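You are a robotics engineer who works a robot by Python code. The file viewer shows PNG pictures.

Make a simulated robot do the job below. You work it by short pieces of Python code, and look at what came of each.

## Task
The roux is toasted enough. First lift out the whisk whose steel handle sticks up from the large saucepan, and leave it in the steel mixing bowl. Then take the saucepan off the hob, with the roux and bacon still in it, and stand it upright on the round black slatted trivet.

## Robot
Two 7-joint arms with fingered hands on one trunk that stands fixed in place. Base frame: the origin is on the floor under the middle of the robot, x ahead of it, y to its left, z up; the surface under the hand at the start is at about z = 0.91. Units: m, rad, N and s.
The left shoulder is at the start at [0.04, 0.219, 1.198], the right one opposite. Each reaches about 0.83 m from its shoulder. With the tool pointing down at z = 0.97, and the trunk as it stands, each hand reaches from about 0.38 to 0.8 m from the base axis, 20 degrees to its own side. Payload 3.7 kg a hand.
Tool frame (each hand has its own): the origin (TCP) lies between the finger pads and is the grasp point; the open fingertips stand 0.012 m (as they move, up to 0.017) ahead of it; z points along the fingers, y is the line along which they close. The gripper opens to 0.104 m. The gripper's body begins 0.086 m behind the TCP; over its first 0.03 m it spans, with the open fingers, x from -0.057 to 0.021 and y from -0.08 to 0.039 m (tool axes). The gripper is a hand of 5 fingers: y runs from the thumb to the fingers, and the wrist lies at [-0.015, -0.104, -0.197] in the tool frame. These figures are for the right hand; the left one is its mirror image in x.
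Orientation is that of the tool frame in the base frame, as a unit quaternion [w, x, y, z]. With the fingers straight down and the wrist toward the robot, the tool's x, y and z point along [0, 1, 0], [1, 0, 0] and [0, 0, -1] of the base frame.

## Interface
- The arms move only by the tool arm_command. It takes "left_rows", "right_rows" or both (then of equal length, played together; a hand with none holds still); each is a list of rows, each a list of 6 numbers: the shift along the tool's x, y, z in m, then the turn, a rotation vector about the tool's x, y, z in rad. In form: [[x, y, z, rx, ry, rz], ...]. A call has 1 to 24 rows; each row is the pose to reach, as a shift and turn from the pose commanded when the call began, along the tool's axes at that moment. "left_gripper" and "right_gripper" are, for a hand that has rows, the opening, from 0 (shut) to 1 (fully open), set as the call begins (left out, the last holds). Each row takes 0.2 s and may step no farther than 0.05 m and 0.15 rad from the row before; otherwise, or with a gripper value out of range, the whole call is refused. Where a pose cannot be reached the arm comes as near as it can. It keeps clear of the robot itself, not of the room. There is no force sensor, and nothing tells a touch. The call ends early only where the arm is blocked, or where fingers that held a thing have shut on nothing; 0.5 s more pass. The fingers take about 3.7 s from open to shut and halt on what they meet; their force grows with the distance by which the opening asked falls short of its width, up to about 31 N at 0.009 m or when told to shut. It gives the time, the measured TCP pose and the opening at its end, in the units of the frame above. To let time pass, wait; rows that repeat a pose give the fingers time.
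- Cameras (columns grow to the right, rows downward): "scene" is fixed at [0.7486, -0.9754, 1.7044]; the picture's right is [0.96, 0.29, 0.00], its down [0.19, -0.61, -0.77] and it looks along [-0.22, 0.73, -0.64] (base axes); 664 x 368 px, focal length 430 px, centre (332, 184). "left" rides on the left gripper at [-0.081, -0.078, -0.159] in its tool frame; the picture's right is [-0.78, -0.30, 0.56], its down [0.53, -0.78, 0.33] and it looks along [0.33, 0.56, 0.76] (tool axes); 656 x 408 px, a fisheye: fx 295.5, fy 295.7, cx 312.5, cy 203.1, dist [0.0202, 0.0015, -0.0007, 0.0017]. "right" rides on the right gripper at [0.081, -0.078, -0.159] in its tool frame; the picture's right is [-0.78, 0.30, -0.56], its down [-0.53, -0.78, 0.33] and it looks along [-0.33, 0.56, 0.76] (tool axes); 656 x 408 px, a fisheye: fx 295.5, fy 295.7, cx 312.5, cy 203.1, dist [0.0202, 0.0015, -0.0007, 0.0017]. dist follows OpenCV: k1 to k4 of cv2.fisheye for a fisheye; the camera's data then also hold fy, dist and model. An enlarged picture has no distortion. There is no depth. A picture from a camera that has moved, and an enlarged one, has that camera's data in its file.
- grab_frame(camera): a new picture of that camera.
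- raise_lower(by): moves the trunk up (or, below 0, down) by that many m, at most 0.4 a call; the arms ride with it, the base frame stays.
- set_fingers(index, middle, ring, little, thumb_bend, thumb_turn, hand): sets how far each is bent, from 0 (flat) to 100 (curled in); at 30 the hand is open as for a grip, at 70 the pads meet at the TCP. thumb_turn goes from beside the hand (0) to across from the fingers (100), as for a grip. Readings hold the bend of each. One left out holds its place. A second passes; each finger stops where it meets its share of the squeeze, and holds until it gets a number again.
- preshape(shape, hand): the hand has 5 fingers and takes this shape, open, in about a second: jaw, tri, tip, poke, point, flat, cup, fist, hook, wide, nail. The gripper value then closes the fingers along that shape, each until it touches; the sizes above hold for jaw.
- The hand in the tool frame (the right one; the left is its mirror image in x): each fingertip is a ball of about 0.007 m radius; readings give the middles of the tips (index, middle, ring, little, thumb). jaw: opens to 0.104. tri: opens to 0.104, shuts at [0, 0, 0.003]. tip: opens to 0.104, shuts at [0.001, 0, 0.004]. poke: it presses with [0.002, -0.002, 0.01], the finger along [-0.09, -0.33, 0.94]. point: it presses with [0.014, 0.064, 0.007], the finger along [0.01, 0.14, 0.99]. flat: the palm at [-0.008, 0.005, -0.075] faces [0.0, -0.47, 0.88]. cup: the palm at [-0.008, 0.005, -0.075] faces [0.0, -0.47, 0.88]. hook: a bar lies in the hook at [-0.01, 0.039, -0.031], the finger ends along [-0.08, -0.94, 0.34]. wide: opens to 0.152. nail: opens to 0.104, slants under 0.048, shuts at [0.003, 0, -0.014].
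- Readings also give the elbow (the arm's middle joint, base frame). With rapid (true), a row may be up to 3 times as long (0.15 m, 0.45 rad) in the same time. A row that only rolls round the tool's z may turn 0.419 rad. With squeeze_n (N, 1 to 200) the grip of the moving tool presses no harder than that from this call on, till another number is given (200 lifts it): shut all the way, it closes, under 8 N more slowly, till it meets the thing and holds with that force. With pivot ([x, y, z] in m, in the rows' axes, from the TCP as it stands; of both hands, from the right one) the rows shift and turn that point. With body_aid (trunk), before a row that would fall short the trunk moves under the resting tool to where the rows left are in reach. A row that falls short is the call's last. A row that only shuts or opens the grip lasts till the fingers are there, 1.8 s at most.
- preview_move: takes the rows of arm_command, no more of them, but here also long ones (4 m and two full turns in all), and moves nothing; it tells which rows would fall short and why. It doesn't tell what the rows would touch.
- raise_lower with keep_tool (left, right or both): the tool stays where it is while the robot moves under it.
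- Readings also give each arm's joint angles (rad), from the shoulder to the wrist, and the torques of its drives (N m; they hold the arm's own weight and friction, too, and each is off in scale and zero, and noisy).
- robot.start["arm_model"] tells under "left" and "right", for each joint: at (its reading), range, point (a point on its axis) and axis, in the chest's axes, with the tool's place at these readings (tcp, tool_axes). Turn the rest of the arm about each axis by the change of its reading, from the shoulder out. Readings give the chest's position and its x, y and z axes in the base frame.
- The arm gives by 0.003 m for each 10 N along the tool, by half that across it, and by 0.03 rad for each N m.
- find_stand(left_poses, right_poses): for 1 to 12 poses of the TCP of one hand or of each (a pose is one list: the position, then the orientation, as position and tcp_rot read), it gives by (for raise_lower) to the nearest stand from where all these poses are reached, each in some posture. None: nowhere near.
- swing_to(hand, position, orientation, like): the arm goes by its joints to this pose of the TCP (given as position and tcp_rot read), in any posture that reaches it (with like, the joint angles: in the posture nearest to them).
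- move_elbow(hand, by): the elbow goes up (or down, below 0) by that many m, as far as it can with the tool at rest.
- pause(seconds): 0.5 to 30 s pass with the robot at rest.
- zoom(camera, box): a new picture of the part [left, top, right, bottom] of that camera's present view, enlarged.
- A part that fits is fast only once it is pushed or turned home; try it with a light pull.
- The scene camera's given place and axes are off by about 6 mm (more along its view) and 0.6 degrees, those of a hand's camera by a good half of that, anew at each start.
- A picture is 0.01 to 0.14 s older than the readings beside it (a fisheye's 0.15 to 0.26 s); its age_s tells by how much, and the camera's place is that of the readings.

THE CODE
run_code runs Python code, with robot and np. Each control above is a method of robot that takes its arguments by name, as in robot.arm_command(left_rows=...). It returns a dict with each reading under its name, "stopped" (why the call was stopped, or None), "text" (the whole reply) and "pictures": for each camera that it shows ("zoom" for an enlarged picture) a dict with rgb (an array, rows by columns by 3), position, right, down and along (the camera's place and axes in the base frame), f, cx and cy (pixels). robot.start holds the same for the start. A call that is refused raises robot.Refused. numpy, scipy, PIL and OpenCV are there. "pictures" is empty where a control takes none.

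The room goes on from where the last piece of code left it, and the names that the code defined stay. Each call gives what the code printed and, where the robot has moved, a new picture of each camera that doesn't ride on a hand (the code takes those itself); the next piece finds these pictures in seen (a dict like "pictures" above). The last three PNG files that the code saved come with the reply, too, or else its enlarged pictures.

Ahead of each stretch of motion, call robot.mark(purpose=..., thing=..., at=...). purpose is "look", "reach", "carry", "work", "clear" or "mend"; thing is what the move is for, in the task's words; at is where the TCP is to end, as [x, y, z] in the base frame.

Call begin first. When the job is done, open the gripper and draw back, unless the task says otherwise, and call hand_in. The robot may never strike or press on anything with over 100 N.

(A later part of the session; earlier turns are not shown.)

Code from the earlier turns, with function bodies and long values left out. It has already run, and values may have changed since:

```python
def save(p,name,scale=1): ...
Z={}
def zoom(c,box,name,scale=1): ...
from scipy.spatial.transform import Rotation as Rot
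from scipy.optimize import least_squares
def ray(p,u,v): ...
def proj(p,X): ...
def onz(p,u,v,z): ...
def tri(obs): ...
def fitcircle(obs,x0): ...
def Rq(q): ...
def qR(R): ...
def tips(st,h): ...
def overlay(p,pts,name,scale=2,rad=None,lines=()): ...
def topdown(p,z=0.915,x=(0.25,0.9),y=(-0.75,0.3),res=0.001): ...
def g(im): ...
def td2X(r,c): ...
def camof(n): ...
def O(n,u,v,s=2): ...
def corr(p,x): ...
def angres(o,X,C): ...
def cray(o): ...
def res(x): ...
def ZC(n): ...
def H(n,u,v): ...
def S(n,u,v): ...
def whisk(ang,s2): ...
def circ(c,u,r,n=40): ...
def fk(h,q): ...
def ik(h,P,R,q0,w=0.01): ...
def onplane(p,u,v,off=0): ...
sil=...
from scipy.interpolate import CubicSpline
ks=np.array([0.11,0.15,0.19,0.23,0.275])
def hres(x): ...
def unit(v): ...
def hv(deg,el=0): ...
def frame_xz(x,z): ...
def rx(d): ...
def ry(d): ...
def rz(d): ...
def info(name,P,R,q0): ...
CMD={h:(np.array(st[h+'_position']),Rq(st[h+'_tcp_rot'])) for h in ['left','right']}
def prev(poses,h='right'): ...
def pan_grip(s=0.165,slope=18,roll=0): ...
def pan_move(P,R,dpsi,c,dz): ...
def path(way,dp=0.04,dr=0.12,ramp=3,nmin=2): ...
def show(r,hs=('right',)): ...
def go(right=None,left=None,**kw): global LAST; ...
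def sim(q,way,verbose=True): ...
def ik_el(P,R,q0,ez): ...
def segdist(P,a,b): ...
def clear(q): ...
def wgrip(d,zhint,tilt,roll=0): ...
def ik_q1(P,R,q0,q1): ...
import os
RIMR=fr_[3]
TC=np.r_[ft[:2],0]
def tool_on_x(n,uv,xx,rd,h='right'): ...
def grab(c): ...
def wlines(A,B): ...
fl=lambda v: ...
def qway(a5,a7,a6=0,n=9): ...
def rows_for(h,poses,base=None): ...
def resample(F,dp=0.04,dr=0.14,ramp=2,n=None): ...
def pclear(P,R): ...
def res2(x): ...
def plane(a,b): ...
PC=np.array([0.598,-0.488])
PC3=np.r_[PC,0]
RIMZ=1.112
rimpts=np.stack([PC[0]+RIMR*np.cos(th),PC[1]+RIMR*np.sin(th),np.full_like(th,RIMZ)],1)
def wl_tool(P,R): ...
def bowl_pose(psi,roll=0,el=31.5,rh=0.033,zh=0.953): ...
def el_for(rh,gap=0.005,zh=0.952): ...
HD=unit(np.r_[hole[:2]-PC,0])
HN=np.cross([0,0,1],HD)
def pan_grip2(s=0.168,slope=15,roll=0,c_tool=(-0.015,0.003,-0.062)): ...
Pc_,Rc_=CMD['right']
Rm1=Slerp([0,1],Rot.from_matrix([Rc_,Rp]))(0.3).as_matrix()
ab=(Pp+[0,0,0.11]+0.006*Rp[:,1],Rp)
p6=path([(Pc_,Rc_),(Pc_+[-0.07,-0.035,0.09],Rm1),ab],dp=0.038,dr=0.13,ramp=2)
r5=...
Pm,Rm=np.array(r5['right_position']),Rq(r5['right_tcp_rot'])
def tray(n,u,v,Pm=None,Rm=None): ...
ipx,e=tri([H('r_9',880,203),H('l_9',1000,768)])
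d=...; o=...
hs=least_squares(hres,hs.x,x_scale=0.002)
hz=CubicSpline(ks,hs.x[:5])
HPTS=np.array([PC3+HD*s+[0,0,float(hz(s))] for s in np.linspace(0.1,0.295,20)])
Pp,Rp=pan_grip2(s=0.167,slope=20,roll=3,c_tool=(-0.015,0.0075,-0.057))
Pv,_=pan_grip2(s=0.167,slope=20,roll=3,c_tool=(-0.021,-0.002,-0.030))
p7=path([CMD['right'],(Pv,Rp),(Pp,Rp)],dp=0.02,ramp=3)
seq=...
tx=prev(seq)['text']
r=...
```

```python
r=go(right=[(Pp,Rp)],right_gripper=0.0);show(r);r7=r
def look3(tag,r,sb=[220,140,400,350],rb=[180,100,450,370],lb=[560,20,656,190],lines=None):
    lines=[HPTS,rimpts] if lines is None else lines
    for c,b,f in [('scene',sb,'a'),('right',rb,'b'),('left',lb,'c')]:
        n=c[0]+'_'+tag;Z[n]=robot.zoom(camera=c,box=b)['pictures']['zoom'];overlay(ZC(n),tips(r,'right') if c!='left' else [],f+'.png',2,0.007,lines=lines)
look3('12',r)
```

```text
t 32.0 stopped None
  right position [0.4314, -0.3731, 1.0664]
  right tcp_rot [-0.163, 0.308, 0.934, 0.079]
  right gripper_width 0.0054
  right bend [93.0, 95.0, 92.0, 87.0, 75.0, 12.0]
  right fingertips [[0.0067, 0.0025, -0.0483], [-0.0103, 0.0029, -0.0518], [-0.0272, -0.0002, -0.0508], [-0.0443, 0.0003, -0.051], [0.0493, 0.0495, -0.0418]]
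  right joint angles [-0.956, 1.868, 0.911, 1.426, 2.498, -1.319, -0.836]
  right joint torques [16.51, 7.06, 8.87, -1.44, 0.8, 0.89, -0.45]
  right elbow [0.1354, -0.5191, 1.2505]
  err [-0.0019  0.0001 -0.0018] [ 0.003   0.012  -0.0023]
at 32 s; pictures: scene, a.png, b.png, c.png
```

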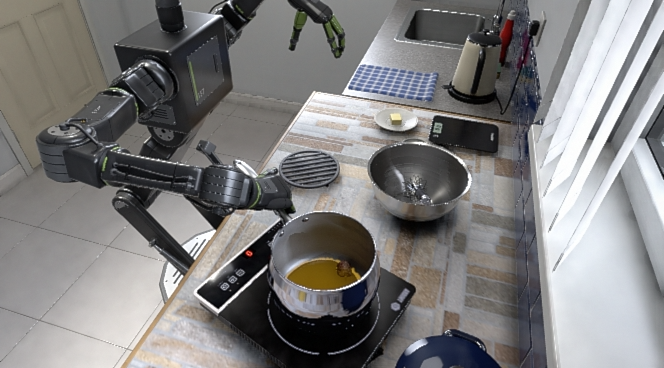

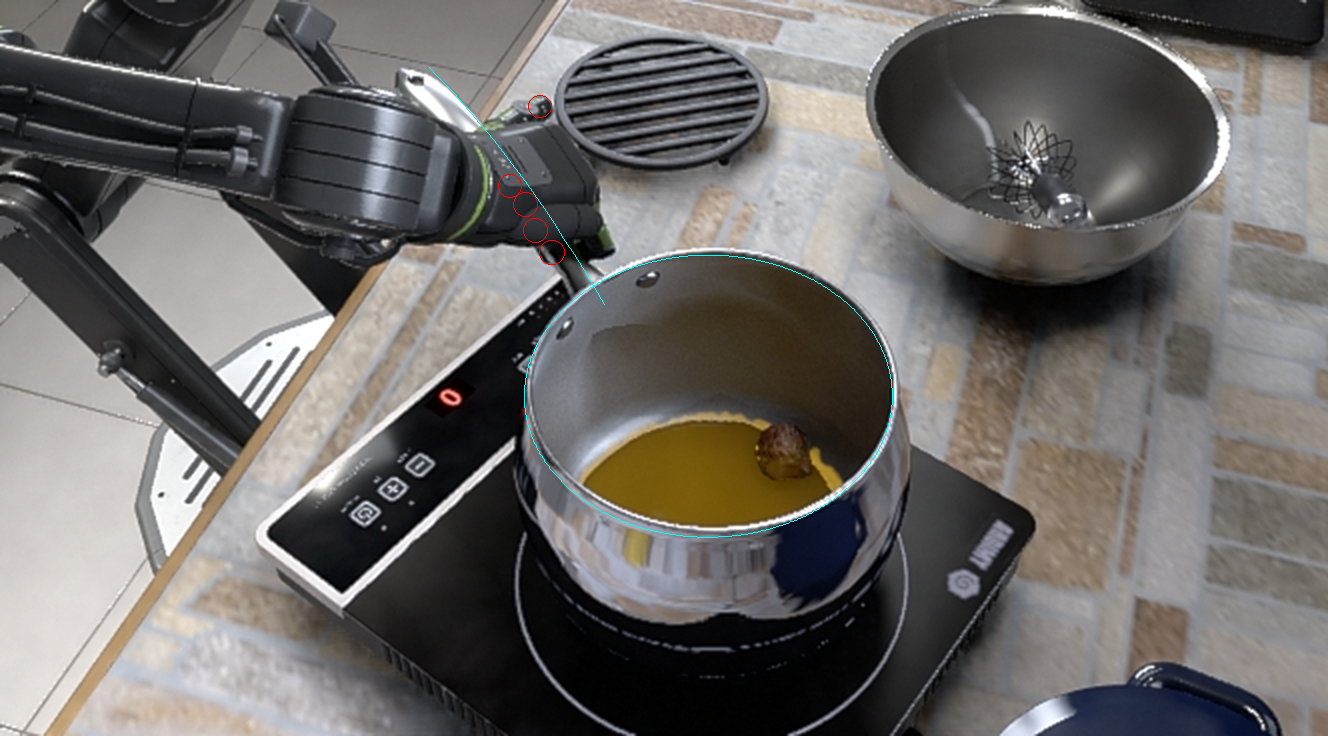

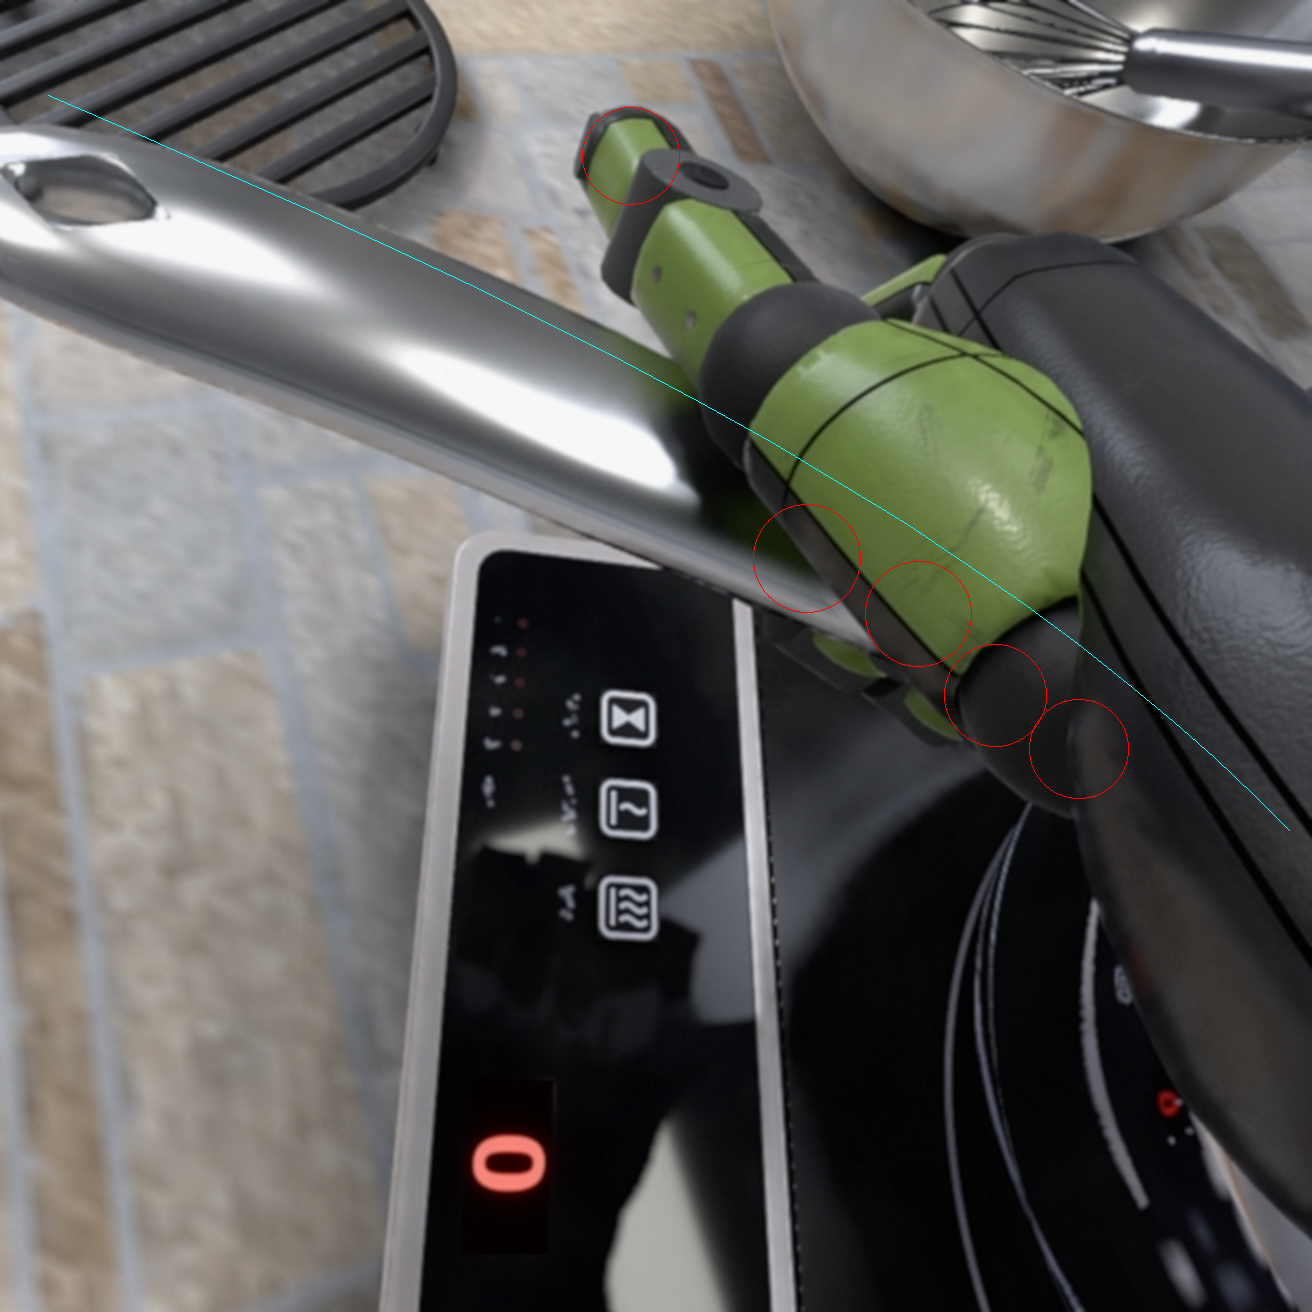

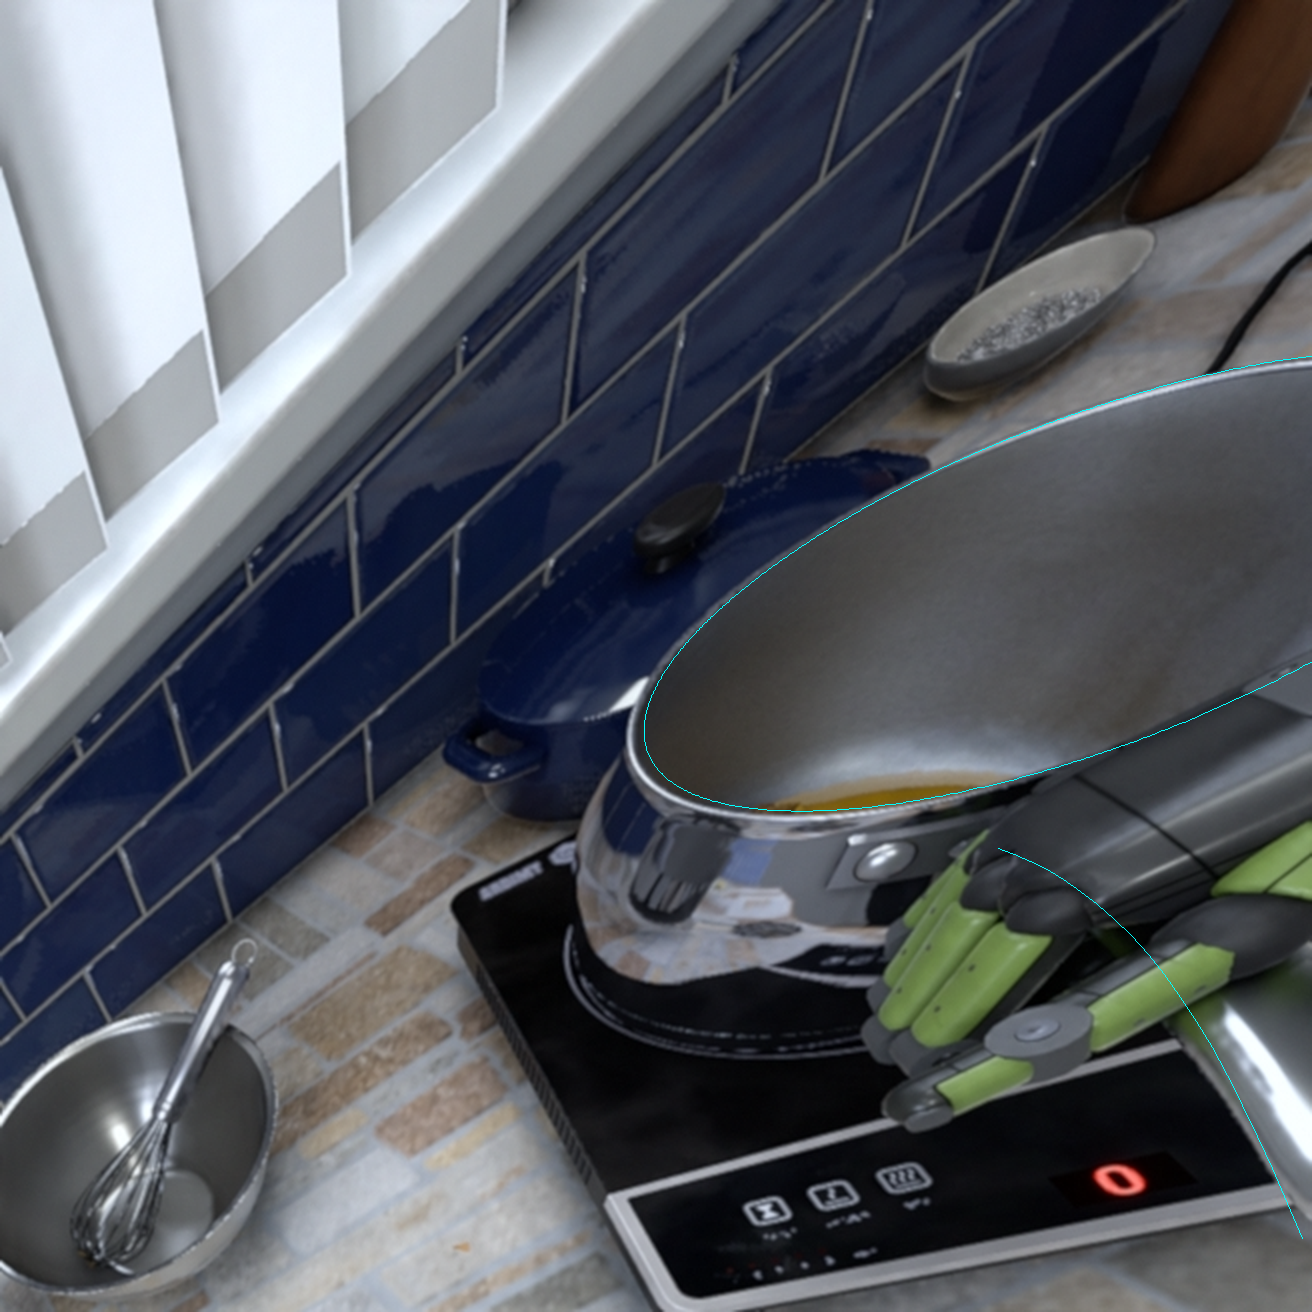

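```python
zoom('scene',[225,145,345,245],'s_13',2)
PR0=np.stack([HD,HN,[0,0,1]],1);PO0=np.r_[PC,RIMZ]
loc=lambda X:PR0.T@(X-PO0)
M_hole=loc(tri([H('r_9',308,496),H('s_1',407,126)])[0])
M_rivL=loc(tri([H('r_9',982,746),H('l_pan',872,857),H('r_pan',748,576)])[0])
zr=M_rivL[2]+RIMZ
M_in=[loc(onz(*H('s_2',*uv),zr)) for uv in [(1002,343),(727,484)]]
M_h=np.array([loc(X) for X in HPTS])
print(M_hole,M_rivL,M_in)
tt=np.linspace(0,2*np.pi,721);M_rim=np.stack([RIMR*np.cos(tt),RIMR*np.sin(tt),0*tt],1);M_tg=np.stack([-np.sin(tt),np.cos(tt),0*tt],1)
def fitpan(pts,rimo,x0=None):
    pr=[(M,ray(*o)) for M,o in pts];rr=[ray(*o) for o in rimo]
    O0,R0=x0 or (PO0,PR0)
    def pose(x): return O0+x[:3],R0@Rot.from_rotvec(x[3:]).as_matrix()
    def f(x):
        O_,R_=pose(x);out=[]
        for M,(a,d) in pr: out+=list(np.cross(d,O_+R_@M-a))
        cp=O_+M_rim@R_.T
        for a,d in rr:
            i=np.linalg.norm(np.cross(cp-a,d),axis=1).argmin();out.append(unit(np.cross(d,R_@M_tg[i]))@(cp[i]-a))
        return np.r_[out,1e-4*x]
    s=least_squares(f,np.zeros(6),x_scale=[.01]*3+[.1]*3);O_,R_=pose(s.x)
    print('rim centre',O_,'up',R_[:,2],'heading',round(np.degrees(np.arctan2(R_[1,0],R_[0,0])),1),'handle-up tilt',round(np.degrees(np.arcsin(R_[2,0])),1),'side tilt',round(np.degrees(np.arcsin(R_[2,1])),1),'maxres',abs(s.fun).max())
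    return O_,R_
O_,R_=fitpan([(M_hole,H('r_12',85,190)),(M_hole,H('s_12',413,78)),(M_rivL,H('l_12',886,862)),(M_in[0],H('s_12',648,279)),(M_in[1],H('s_12',564,328))],
 [H('s_12',*a) for a in [(710,250),(527,385),(896,395),(720,528),(850,487),(580,482),(840,298)]]+[H('l_12',*a) for a in [(632,735),(700,806),(850,515),(1050,421),(1250,370)]])
Pm,Rm=np.array(r7['right_position']),Rq(r7['right_tcp_rot'])
print((O_+M_h@R_.T-Pm)@Rm)
```

```text
s_13 (368, 664, 3) {'position': array([ 0.7486, -0.9754,  1.7044]), 'right': array([0.9572, 0.2894, 0.    ]), 'down': array([ 0.1857, -0.6143, -0.7669]), 'along': array([-0.2219,  0.7341, -0.6418]), 'f': 1582.6, 'cx': 505.0, 'cy': 143.5, 'age_s': 0.098}
[0.2796 0.0002 0.0302] [ 0.0956 -0.0313 -0.0165] [array([ 0.091 , -0.0287, -0.0165]), array([ 0.0909,  0.0285, -0.0165])]
rim centre [ 0.5991 -0.4841  1.1126] up [0.0166 0.019  0.9997] heading 148.3 handle-up tilt 0.2 side tilt 1.4 maxres 0.002292400972301103
[[-0.0871  0.0034 -0.0556]
 [-0.0755  0.0028 -0.0573]
 [-0.0641  0.0023 -0.0586]
 [-0.0528  0.0017 -0.0597]
 [-0.0416  0.0011 -0.0604]
 [-0.0305  0.0004 -0.0608]
 [-0.0196 -0.0002 -0.0608]
 [-0.0088 -0.0009 -0.0605]
 [ 0.0019 -0.0017 -0.0599]
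 [ 0.0124 -0.0024 -0.0589]
 [ 0.0228 -0.0032 -0.0575]
 [ 0.0331 -0.004  -0.0558]
 [ 0.0433 -0.0048 -0.0539]
 [ 0.0534 -0.0057 -0.0516]
 [ 0.0633 -0.0065 -0.0492]
 [ 0.0733 -0.0074 -0.0465]
 [ 0.0831 -0.0083 -0.0436]
 [ 0.0929 -0.0092 -0.0406]
 [ 0.1026 -0.0101 -0.0375]
 [ 0.1124 -0.011  -0.0343]]
at 32 s; pictures: s_13.png
```

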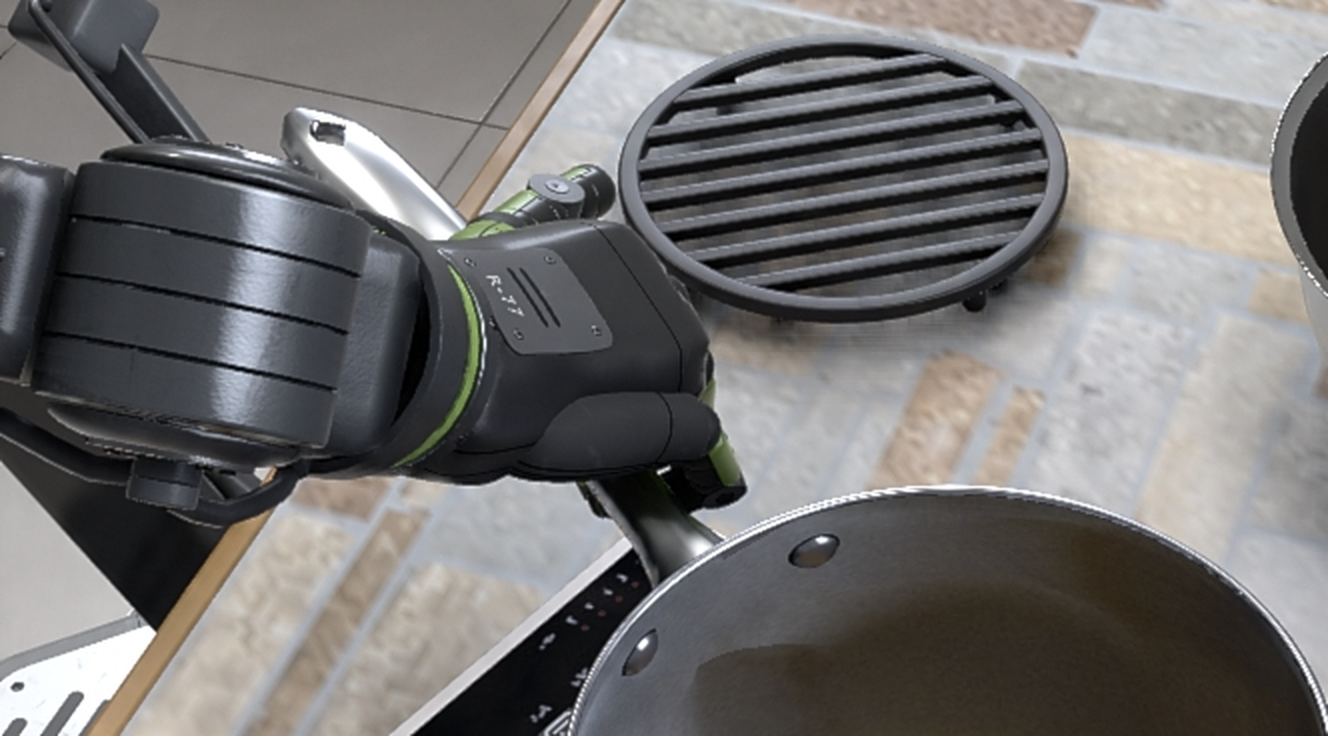

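```python
def grip_on(O_,R_,s=0.167,slope=20,roll=3,yaw=3.5,c_tool=(-0.015,0.011,-0.052)):
    ha_=np.degrees(np.arctan2(R_[1,0],R_[0,0]))
    R=frame_xz(hv(ha_+yaw,slope),[0,0,-1])@rx(-roll)
    c=O_+R_@np.array([s,0,float(hz(s))-RIMZ])
    return c-R@np.array(c_tool),R
Oe=np.array([0.598,-0.4862,RIMZ]);Re=rz(148.6)
Pp,Rp=grip_on(Oe,Re);print(Pp,CMD['right'][0])
robot.mark(purpose='mend',thing='saucepan',at=fl(Pp))
r=robot.set_fingers(index=74,middle=74,ring=74,little=72,hand='right');LAST=r;show(r)
p8=path([CMD['right'],(Pp,Rp)],dp=0.01,dr=0.06,ramp=1)
r=go(right=p8);show(r);r8=r
look3('14',r,lines=[Oe+M_h@Re.T,Oe+M_rim@Re.T])
```

```text
[ 0.4233 -0.3915  1.0727] [ 0.4333 -0.3732  1.0682]
t 33.3 stopped None
  right position [0.4331, -0.3727, 1.068]
  right tcp_rot [-0.157, 0.309, 0.935, 0.077]
  right gripper_width 0.0578
  right bend [88.0, 84.0, 83.0, 81.0, 78.0, 13.0]
  right fingertips [[0.0056, -0.01, -0.0368], [-0.0102, -0.0026, -0.0302], [-0.0256, -0.0049, -0.0329], [-0.0437, -0.0044, -0.0368], [0.0489, 0.049, -0.0431]]
  right joint angles [-0.949, 1.866, 0.911, 1.431, 2.489, -1.314, -0.834]
  right joint torques [13.64, 6.38, 6.95, -0.44, 0.75, 0.07, -0.12]
  right elbow [0.1354, -0.5191, 1.2505]
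  err [-0.0002  0.0005 -0.0002] [ 0.0029 -0.0009 -0.0014]
t 34.6 stopped None
  right position [0.423, -0.3902, 1.0716]
  right tcp_rot [-0.162, 0.243, 0.954, 0.064]
  right gripper_width 0.0614
  right bend [79.0, 76.0, 75.0, 73.0, 78.0, 13.0]
  right fingertips [[0.0054, -0.0073, -0.0157], [-0.0108, 0.0005, -0.0088], [-0.0257, 0.0004, -0.0106], [-0.0459, 0.0055, -0.0197], [0.0489, 0.049, -0.0431]]
  right joint angles [-0.972, 1.899, 0.92, 1.332, 2.524, -1.459, -0.986]
  right joint torques [15.29, 6.5, 6.93, -0.73, 0.7, 0.01, -0.07]
  right elbow [0.1449, -0.5134, 1.2559]
  err [-0.0003  0.0013 -0.0011] [ 0.0049 -0.0019  0.0035]
at 35 s; pictures: scene, a.png, b.png, c.png
```

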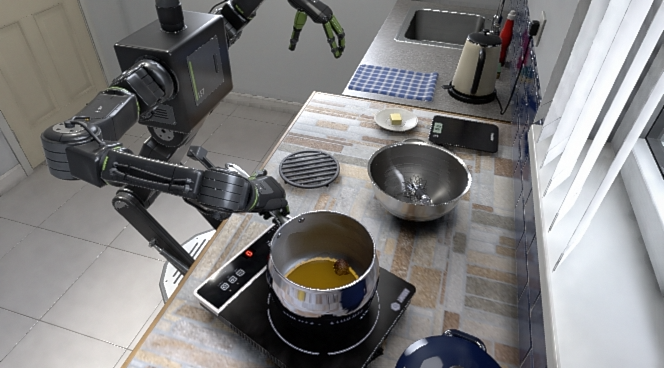

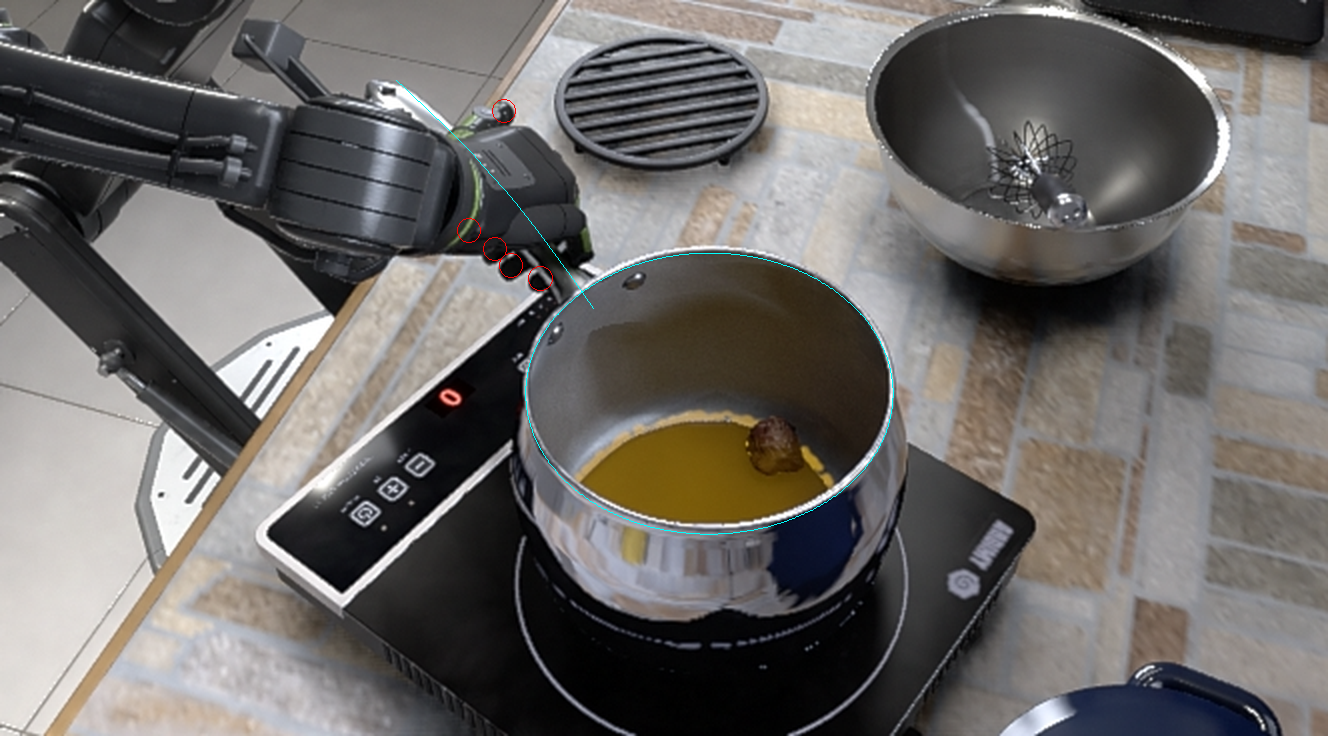

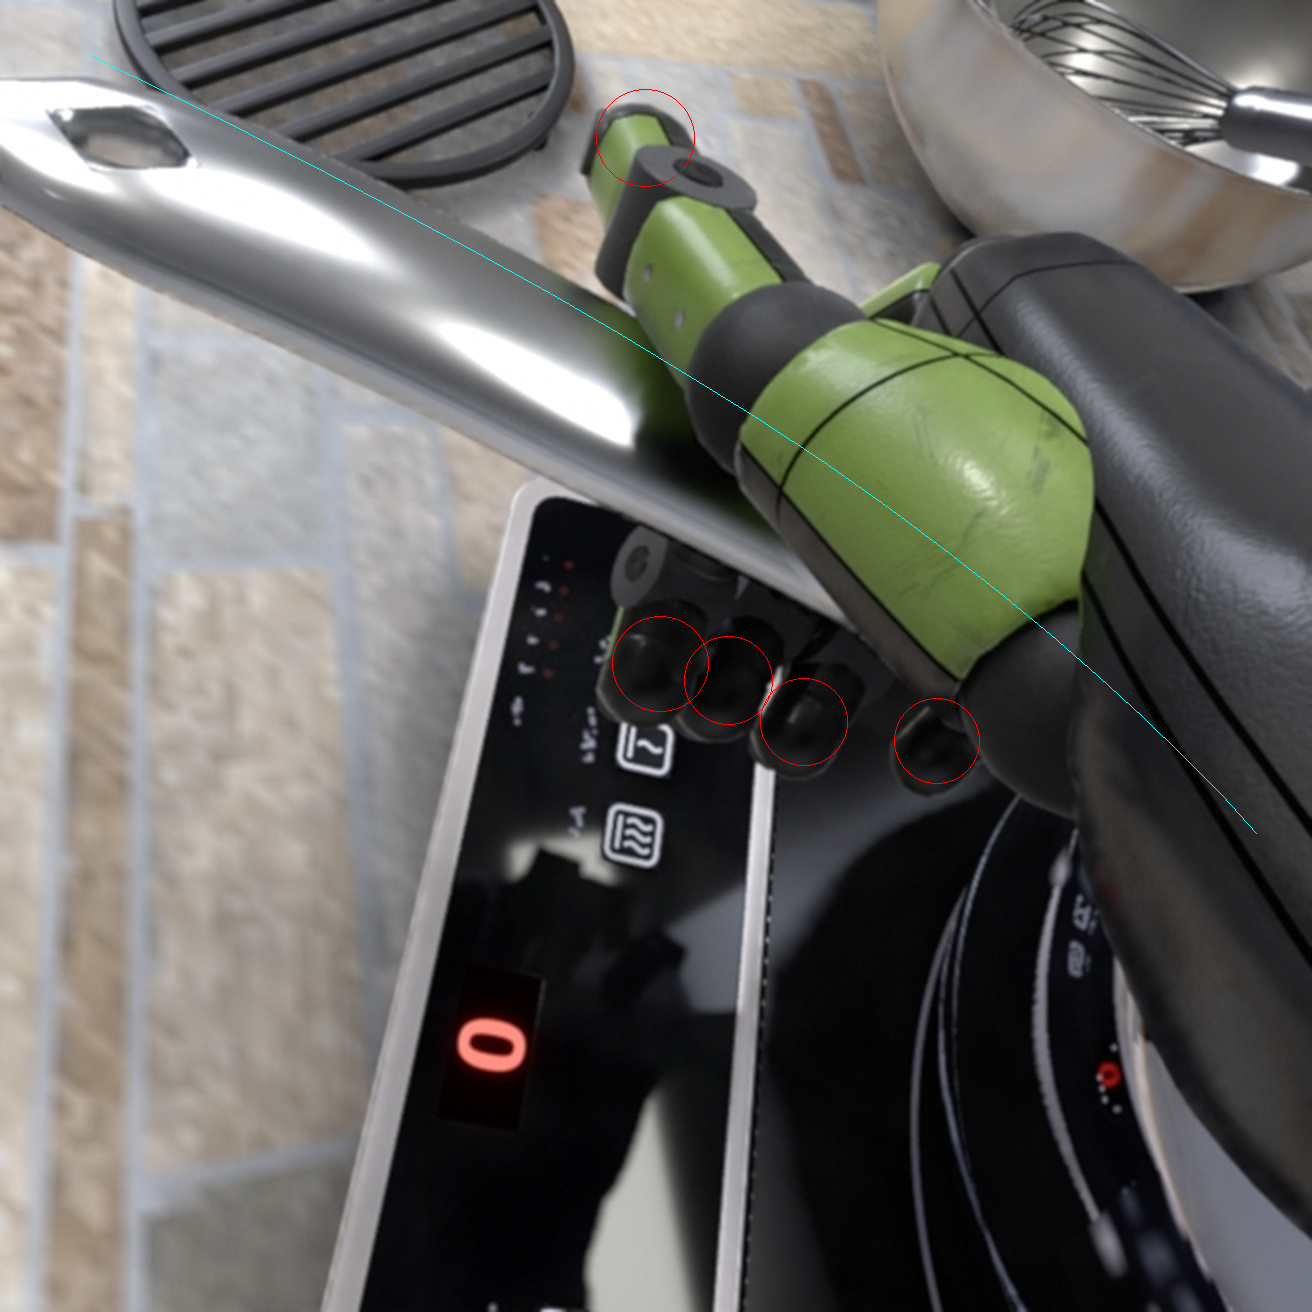

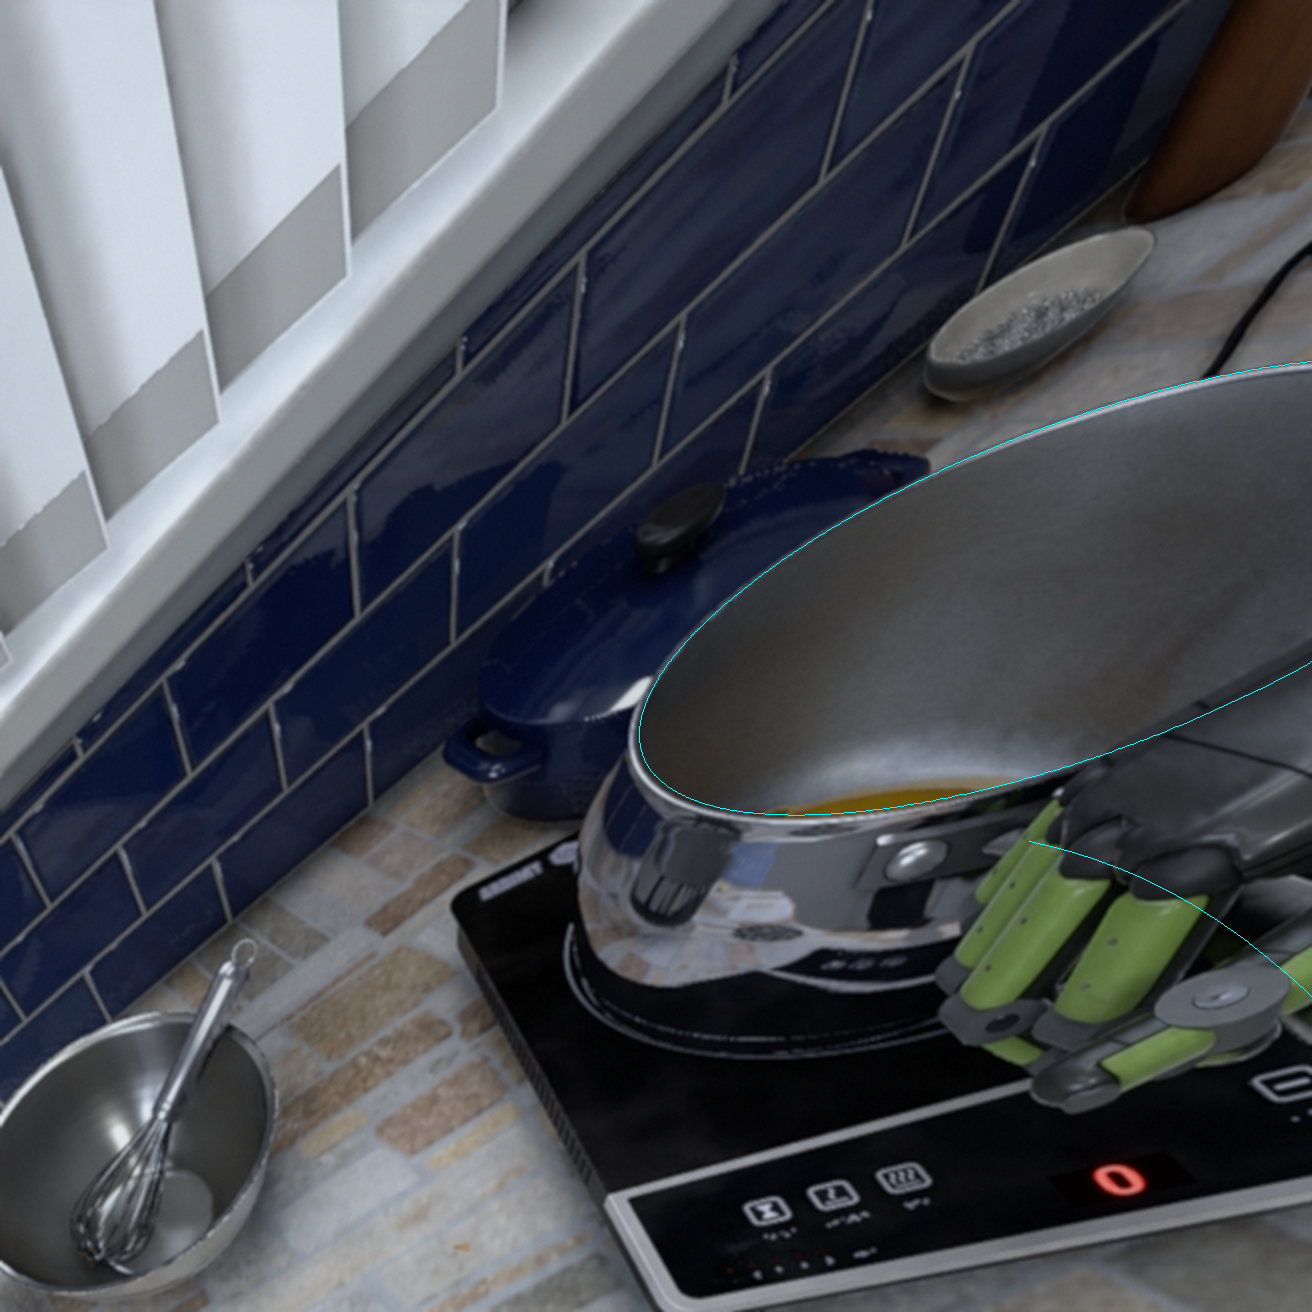

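```python
O_,R_=fitpan([(M_hole,H('r_14',122,137)),(M_hole,H('s_14',387,93)),(M_rivL,H('l_14',917,861)),(M_in[0],H('s_14',634,282)),(M_in[1],H('s_14',555,333))],
 [H('s_14',*a) for a in [(710,248),(525,385),(893,395),(720,526)]]+[H('l_14',*a) for a in [(634,735),(700,810),(850,518),(1050,425),(1250,374)]])
Pm,Rm=np.array(r8['right_position']),Rq(r8['right_tcp_rot'])
print(((O_+M_h@R_.T-Pm)@Rm)[3:12])
r=robot.set_fingers(index=100,middle=100,ring=100,little=100,hand='right');LAST=r;show(r)
r=robot.pause(seconds=1.0);LAST=r;show(r);r9=r
look3('15',r,lines=[O_+M_h@R_.T,O_+M_rim@R_.T],sb=[220,150,340,250],rb=[180,100,450,370])
```

```text
rim centre [ 0.5965 -0.4828  1.1127] up [-0.0074  0.0068  1.    ] heading 151.8 handle-up tilt -0.6 side tilt 0.1 maxres 0.0007698303211140544
[[-0.0517  0.0026 -0.0509]
 [-0.0405  0.0027 -0.0515]
 [-0.0294  0.0027 -0.0519]
 [-0.0185  0.0027 -0.0519]
 [-0.0076  0.0027 -0.0515]
 [ 0.003   0.0027 -0.0508]
 [ 0.0136  0.0027 -0.0498]
 [ 0.024   0.0027 -0.0484]
 [ 0.0343  0.0026 -0.0467]]
t 36.3 stopped None
  right position [0.4229, -0.3931, 1.0698]
  right tcp_rot [-0.163, 0.241, 0.954, 0.065]
  right gripper_width 0.0658
  right bend [88.0, 92.0, 92.0, 93.0, 75.0, 13.0]
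  right fingertips [[0.004, -0.018, -0.0343], [-0.0096, -0.0177, -0.0431], [-0.023, -0.0213, -0.0454], [-0.0329, -0.0233, -0.0519], [0.049, 0.0489, -0.0417]]
  right joint angles [-0.976, 1.899, 0.918, 1.332, 2.527, -1.461, -0.991]
  right joint torques [16.6, 5.89, 8.74, -1.3, 1.37, 0.29, -0.07]
  right elbow [0.1445, -0.5136, 1.2538]
  err [-0.0004 -0.0016 -0.0029] [ 0.0041  0.0007 -0.0005]
t 37.4 stopped None
  right position [0.4224, -0.3931, 1.0693]
  right tcp_rot [-0.165, 0.239, 0.954, 0.071]
  right gripper_width 0.0608
  right bend [95.0, 97.0, 97.0, 92.0, 75.0, 13.0]
  right fingertips [[0.0054, -0.0125, -0.0497], [-0.0092, -0.012, -0.0533], [-0.024, -0.0147, -0.0567], [-0.0336, -0.0188, -0.0509], [0.049, 0.0489, -0.0417]]
  right joint angles [-0.981, 1.897, 0.92, 1.328, 2.538, -1.464, -0.998]
  right joint torques [18.33, 7.38, 9.6, -1.51, 1.69, 0.26, -0.01]
  right elbow [0.1453, -0.5138, 1.2521]
  err [-0.0009 -0.0016 -0.0034] [-0.0057  0.0077 -0.006 ]
at 38 s; pictures: scene, a.png, b.png, c.png
```

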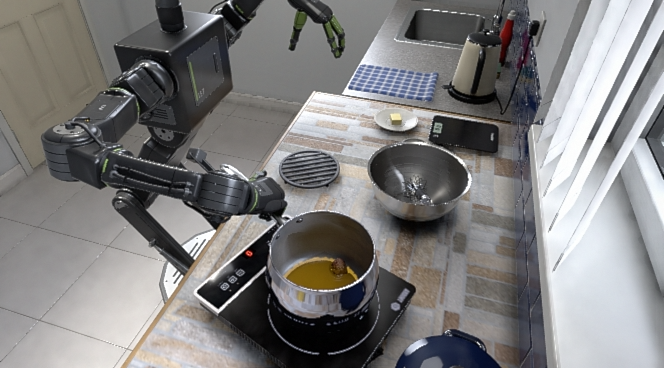

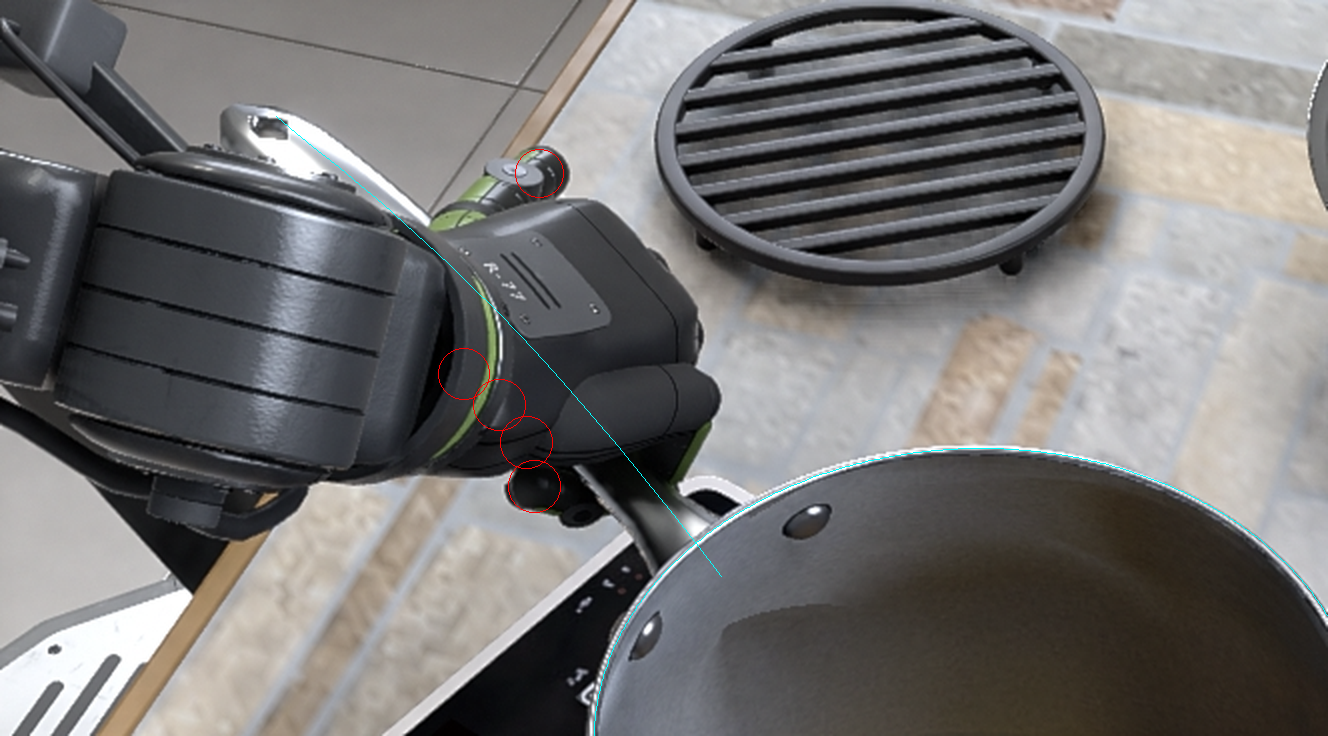

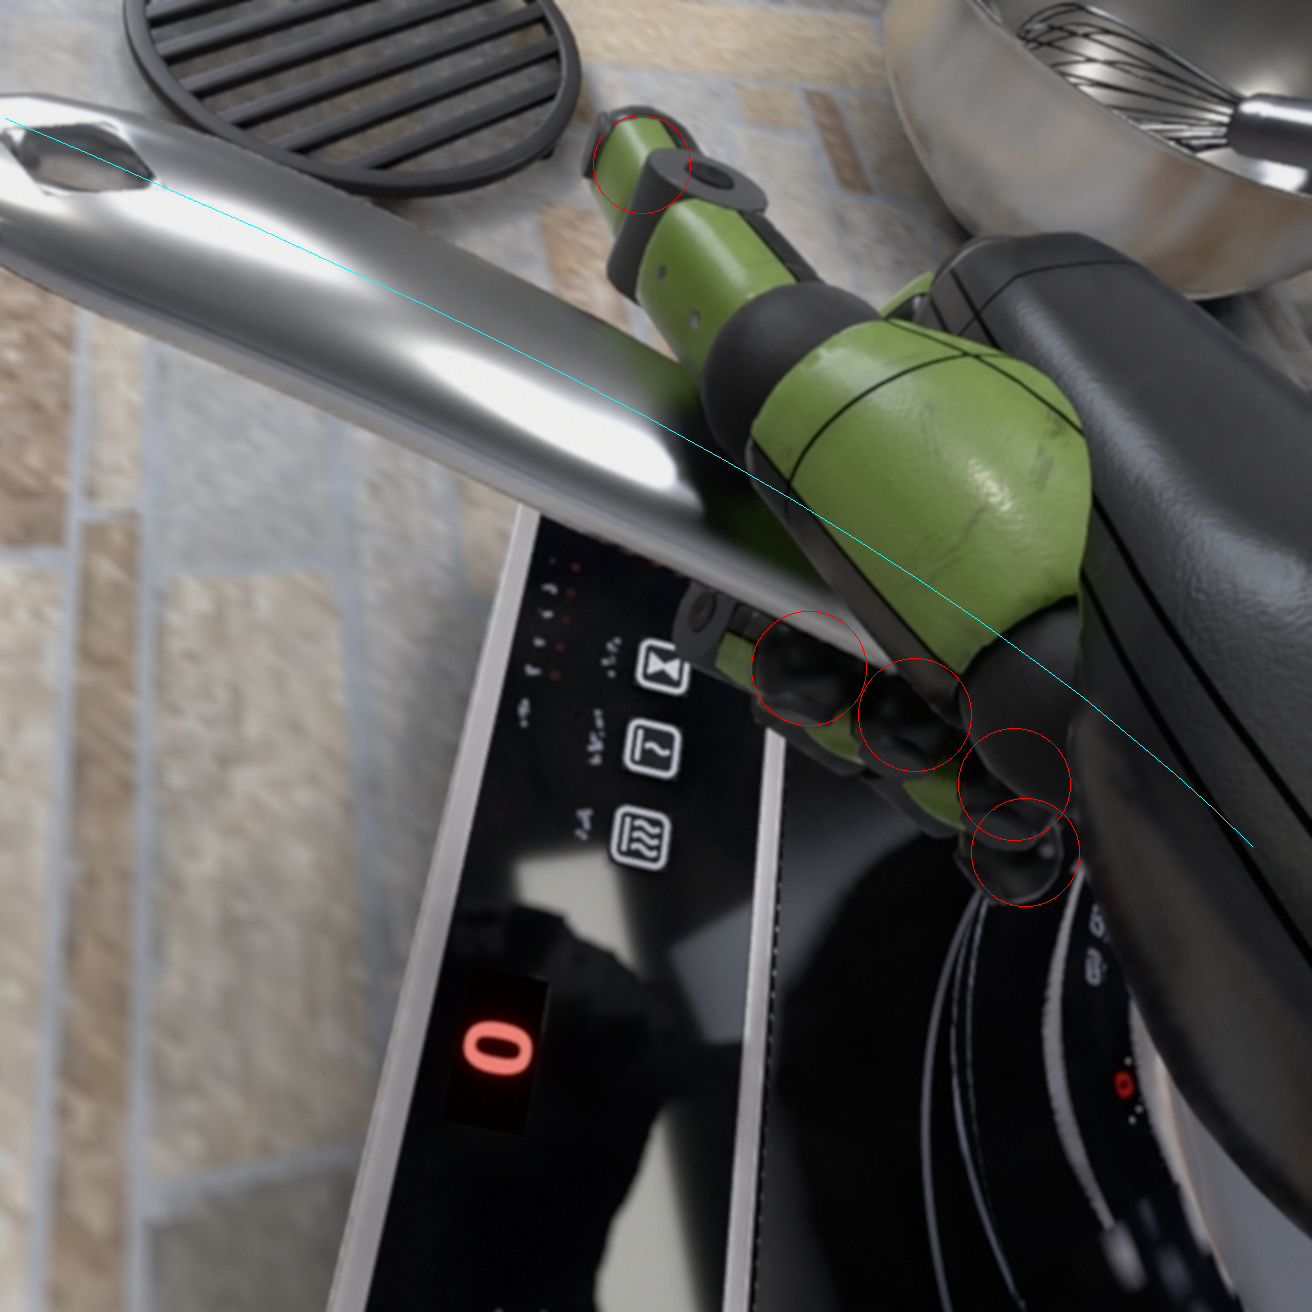

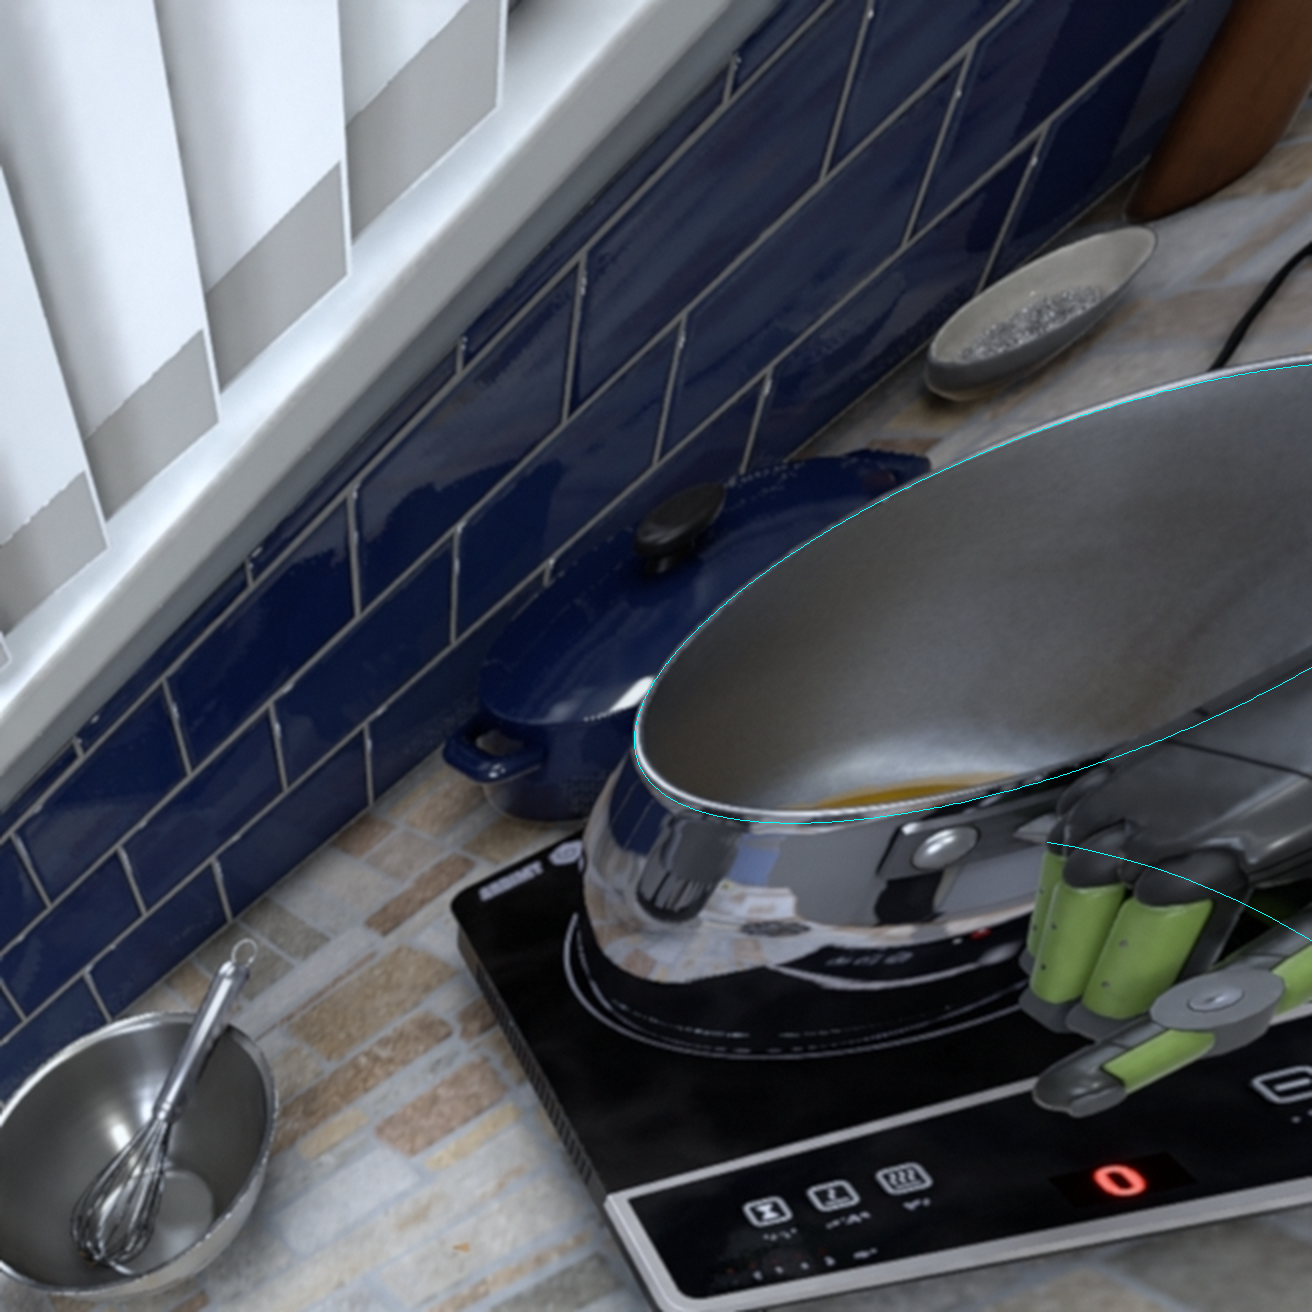

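```python
GC=np.array([-0.015,0.0,-0.055])
def tiltup(P,R,deg):
    xh=unit(np.r_[R[:2,0],0]);Rt=Rot.from_rotvec(np.cross([0,0,1],xh)*np.radians(deg)).as_matrix()
    c=P+R@GC;return c+Rt@(P-c),Rt@R
P1,R1=tiltup(Pp,Rp,3.0);P1=P1+[0,0,0.024];print(R1[:,0])
Pf,Rf=pan_move(Pp,Rp,85,TC,-0.045)
robot.mark(purpose='carry',thing='saucepan',at=fl(Pf))
p9=path([CMD['right'],(P1,R1)],dp=0.006,dr=0.03,ramp=2);print(len(p9))
r=go(right=p9);show(r);r10=r
look3('16',r,lines=[])
```

```text
[-0.8451  0.4475  0.2924]
6
t 39.3 stopped None
  right position [0.4235, -0.3929, 1.0931]
  right tcp_rot [-0.144, 0.241, 0.958, 0.065]
  right gripper_width 0.0606
  right bend [97.0, 97.0, 97.0, 90.0, 76.0, 10.0]
  right fingertips [[0.0049, -0.0111, -0.0509], [-0.0089, -0.0104, -0.053], [-0.0228, -0.0151, -0.0574], [-0.0329, -0.0172, -0.0488], [0.0464, 0.0508, -0.044]]
  right joint angles [-0.913, 1.888, 0.932, 1.351, 2.505, -1.475, -0.958]
  right joint torques [23.78, 8.2, 12.39, -1.83, 1.48, 1.83, -0.87]
  right elbow [0.1362, -0.5141, 1.2589]
  err [-0.002  -0.0002 -0.002 ] [-0.0046  0.0155 -0.0022]
at 41 s; pictures: scene, a.png, b.png, c.png
```

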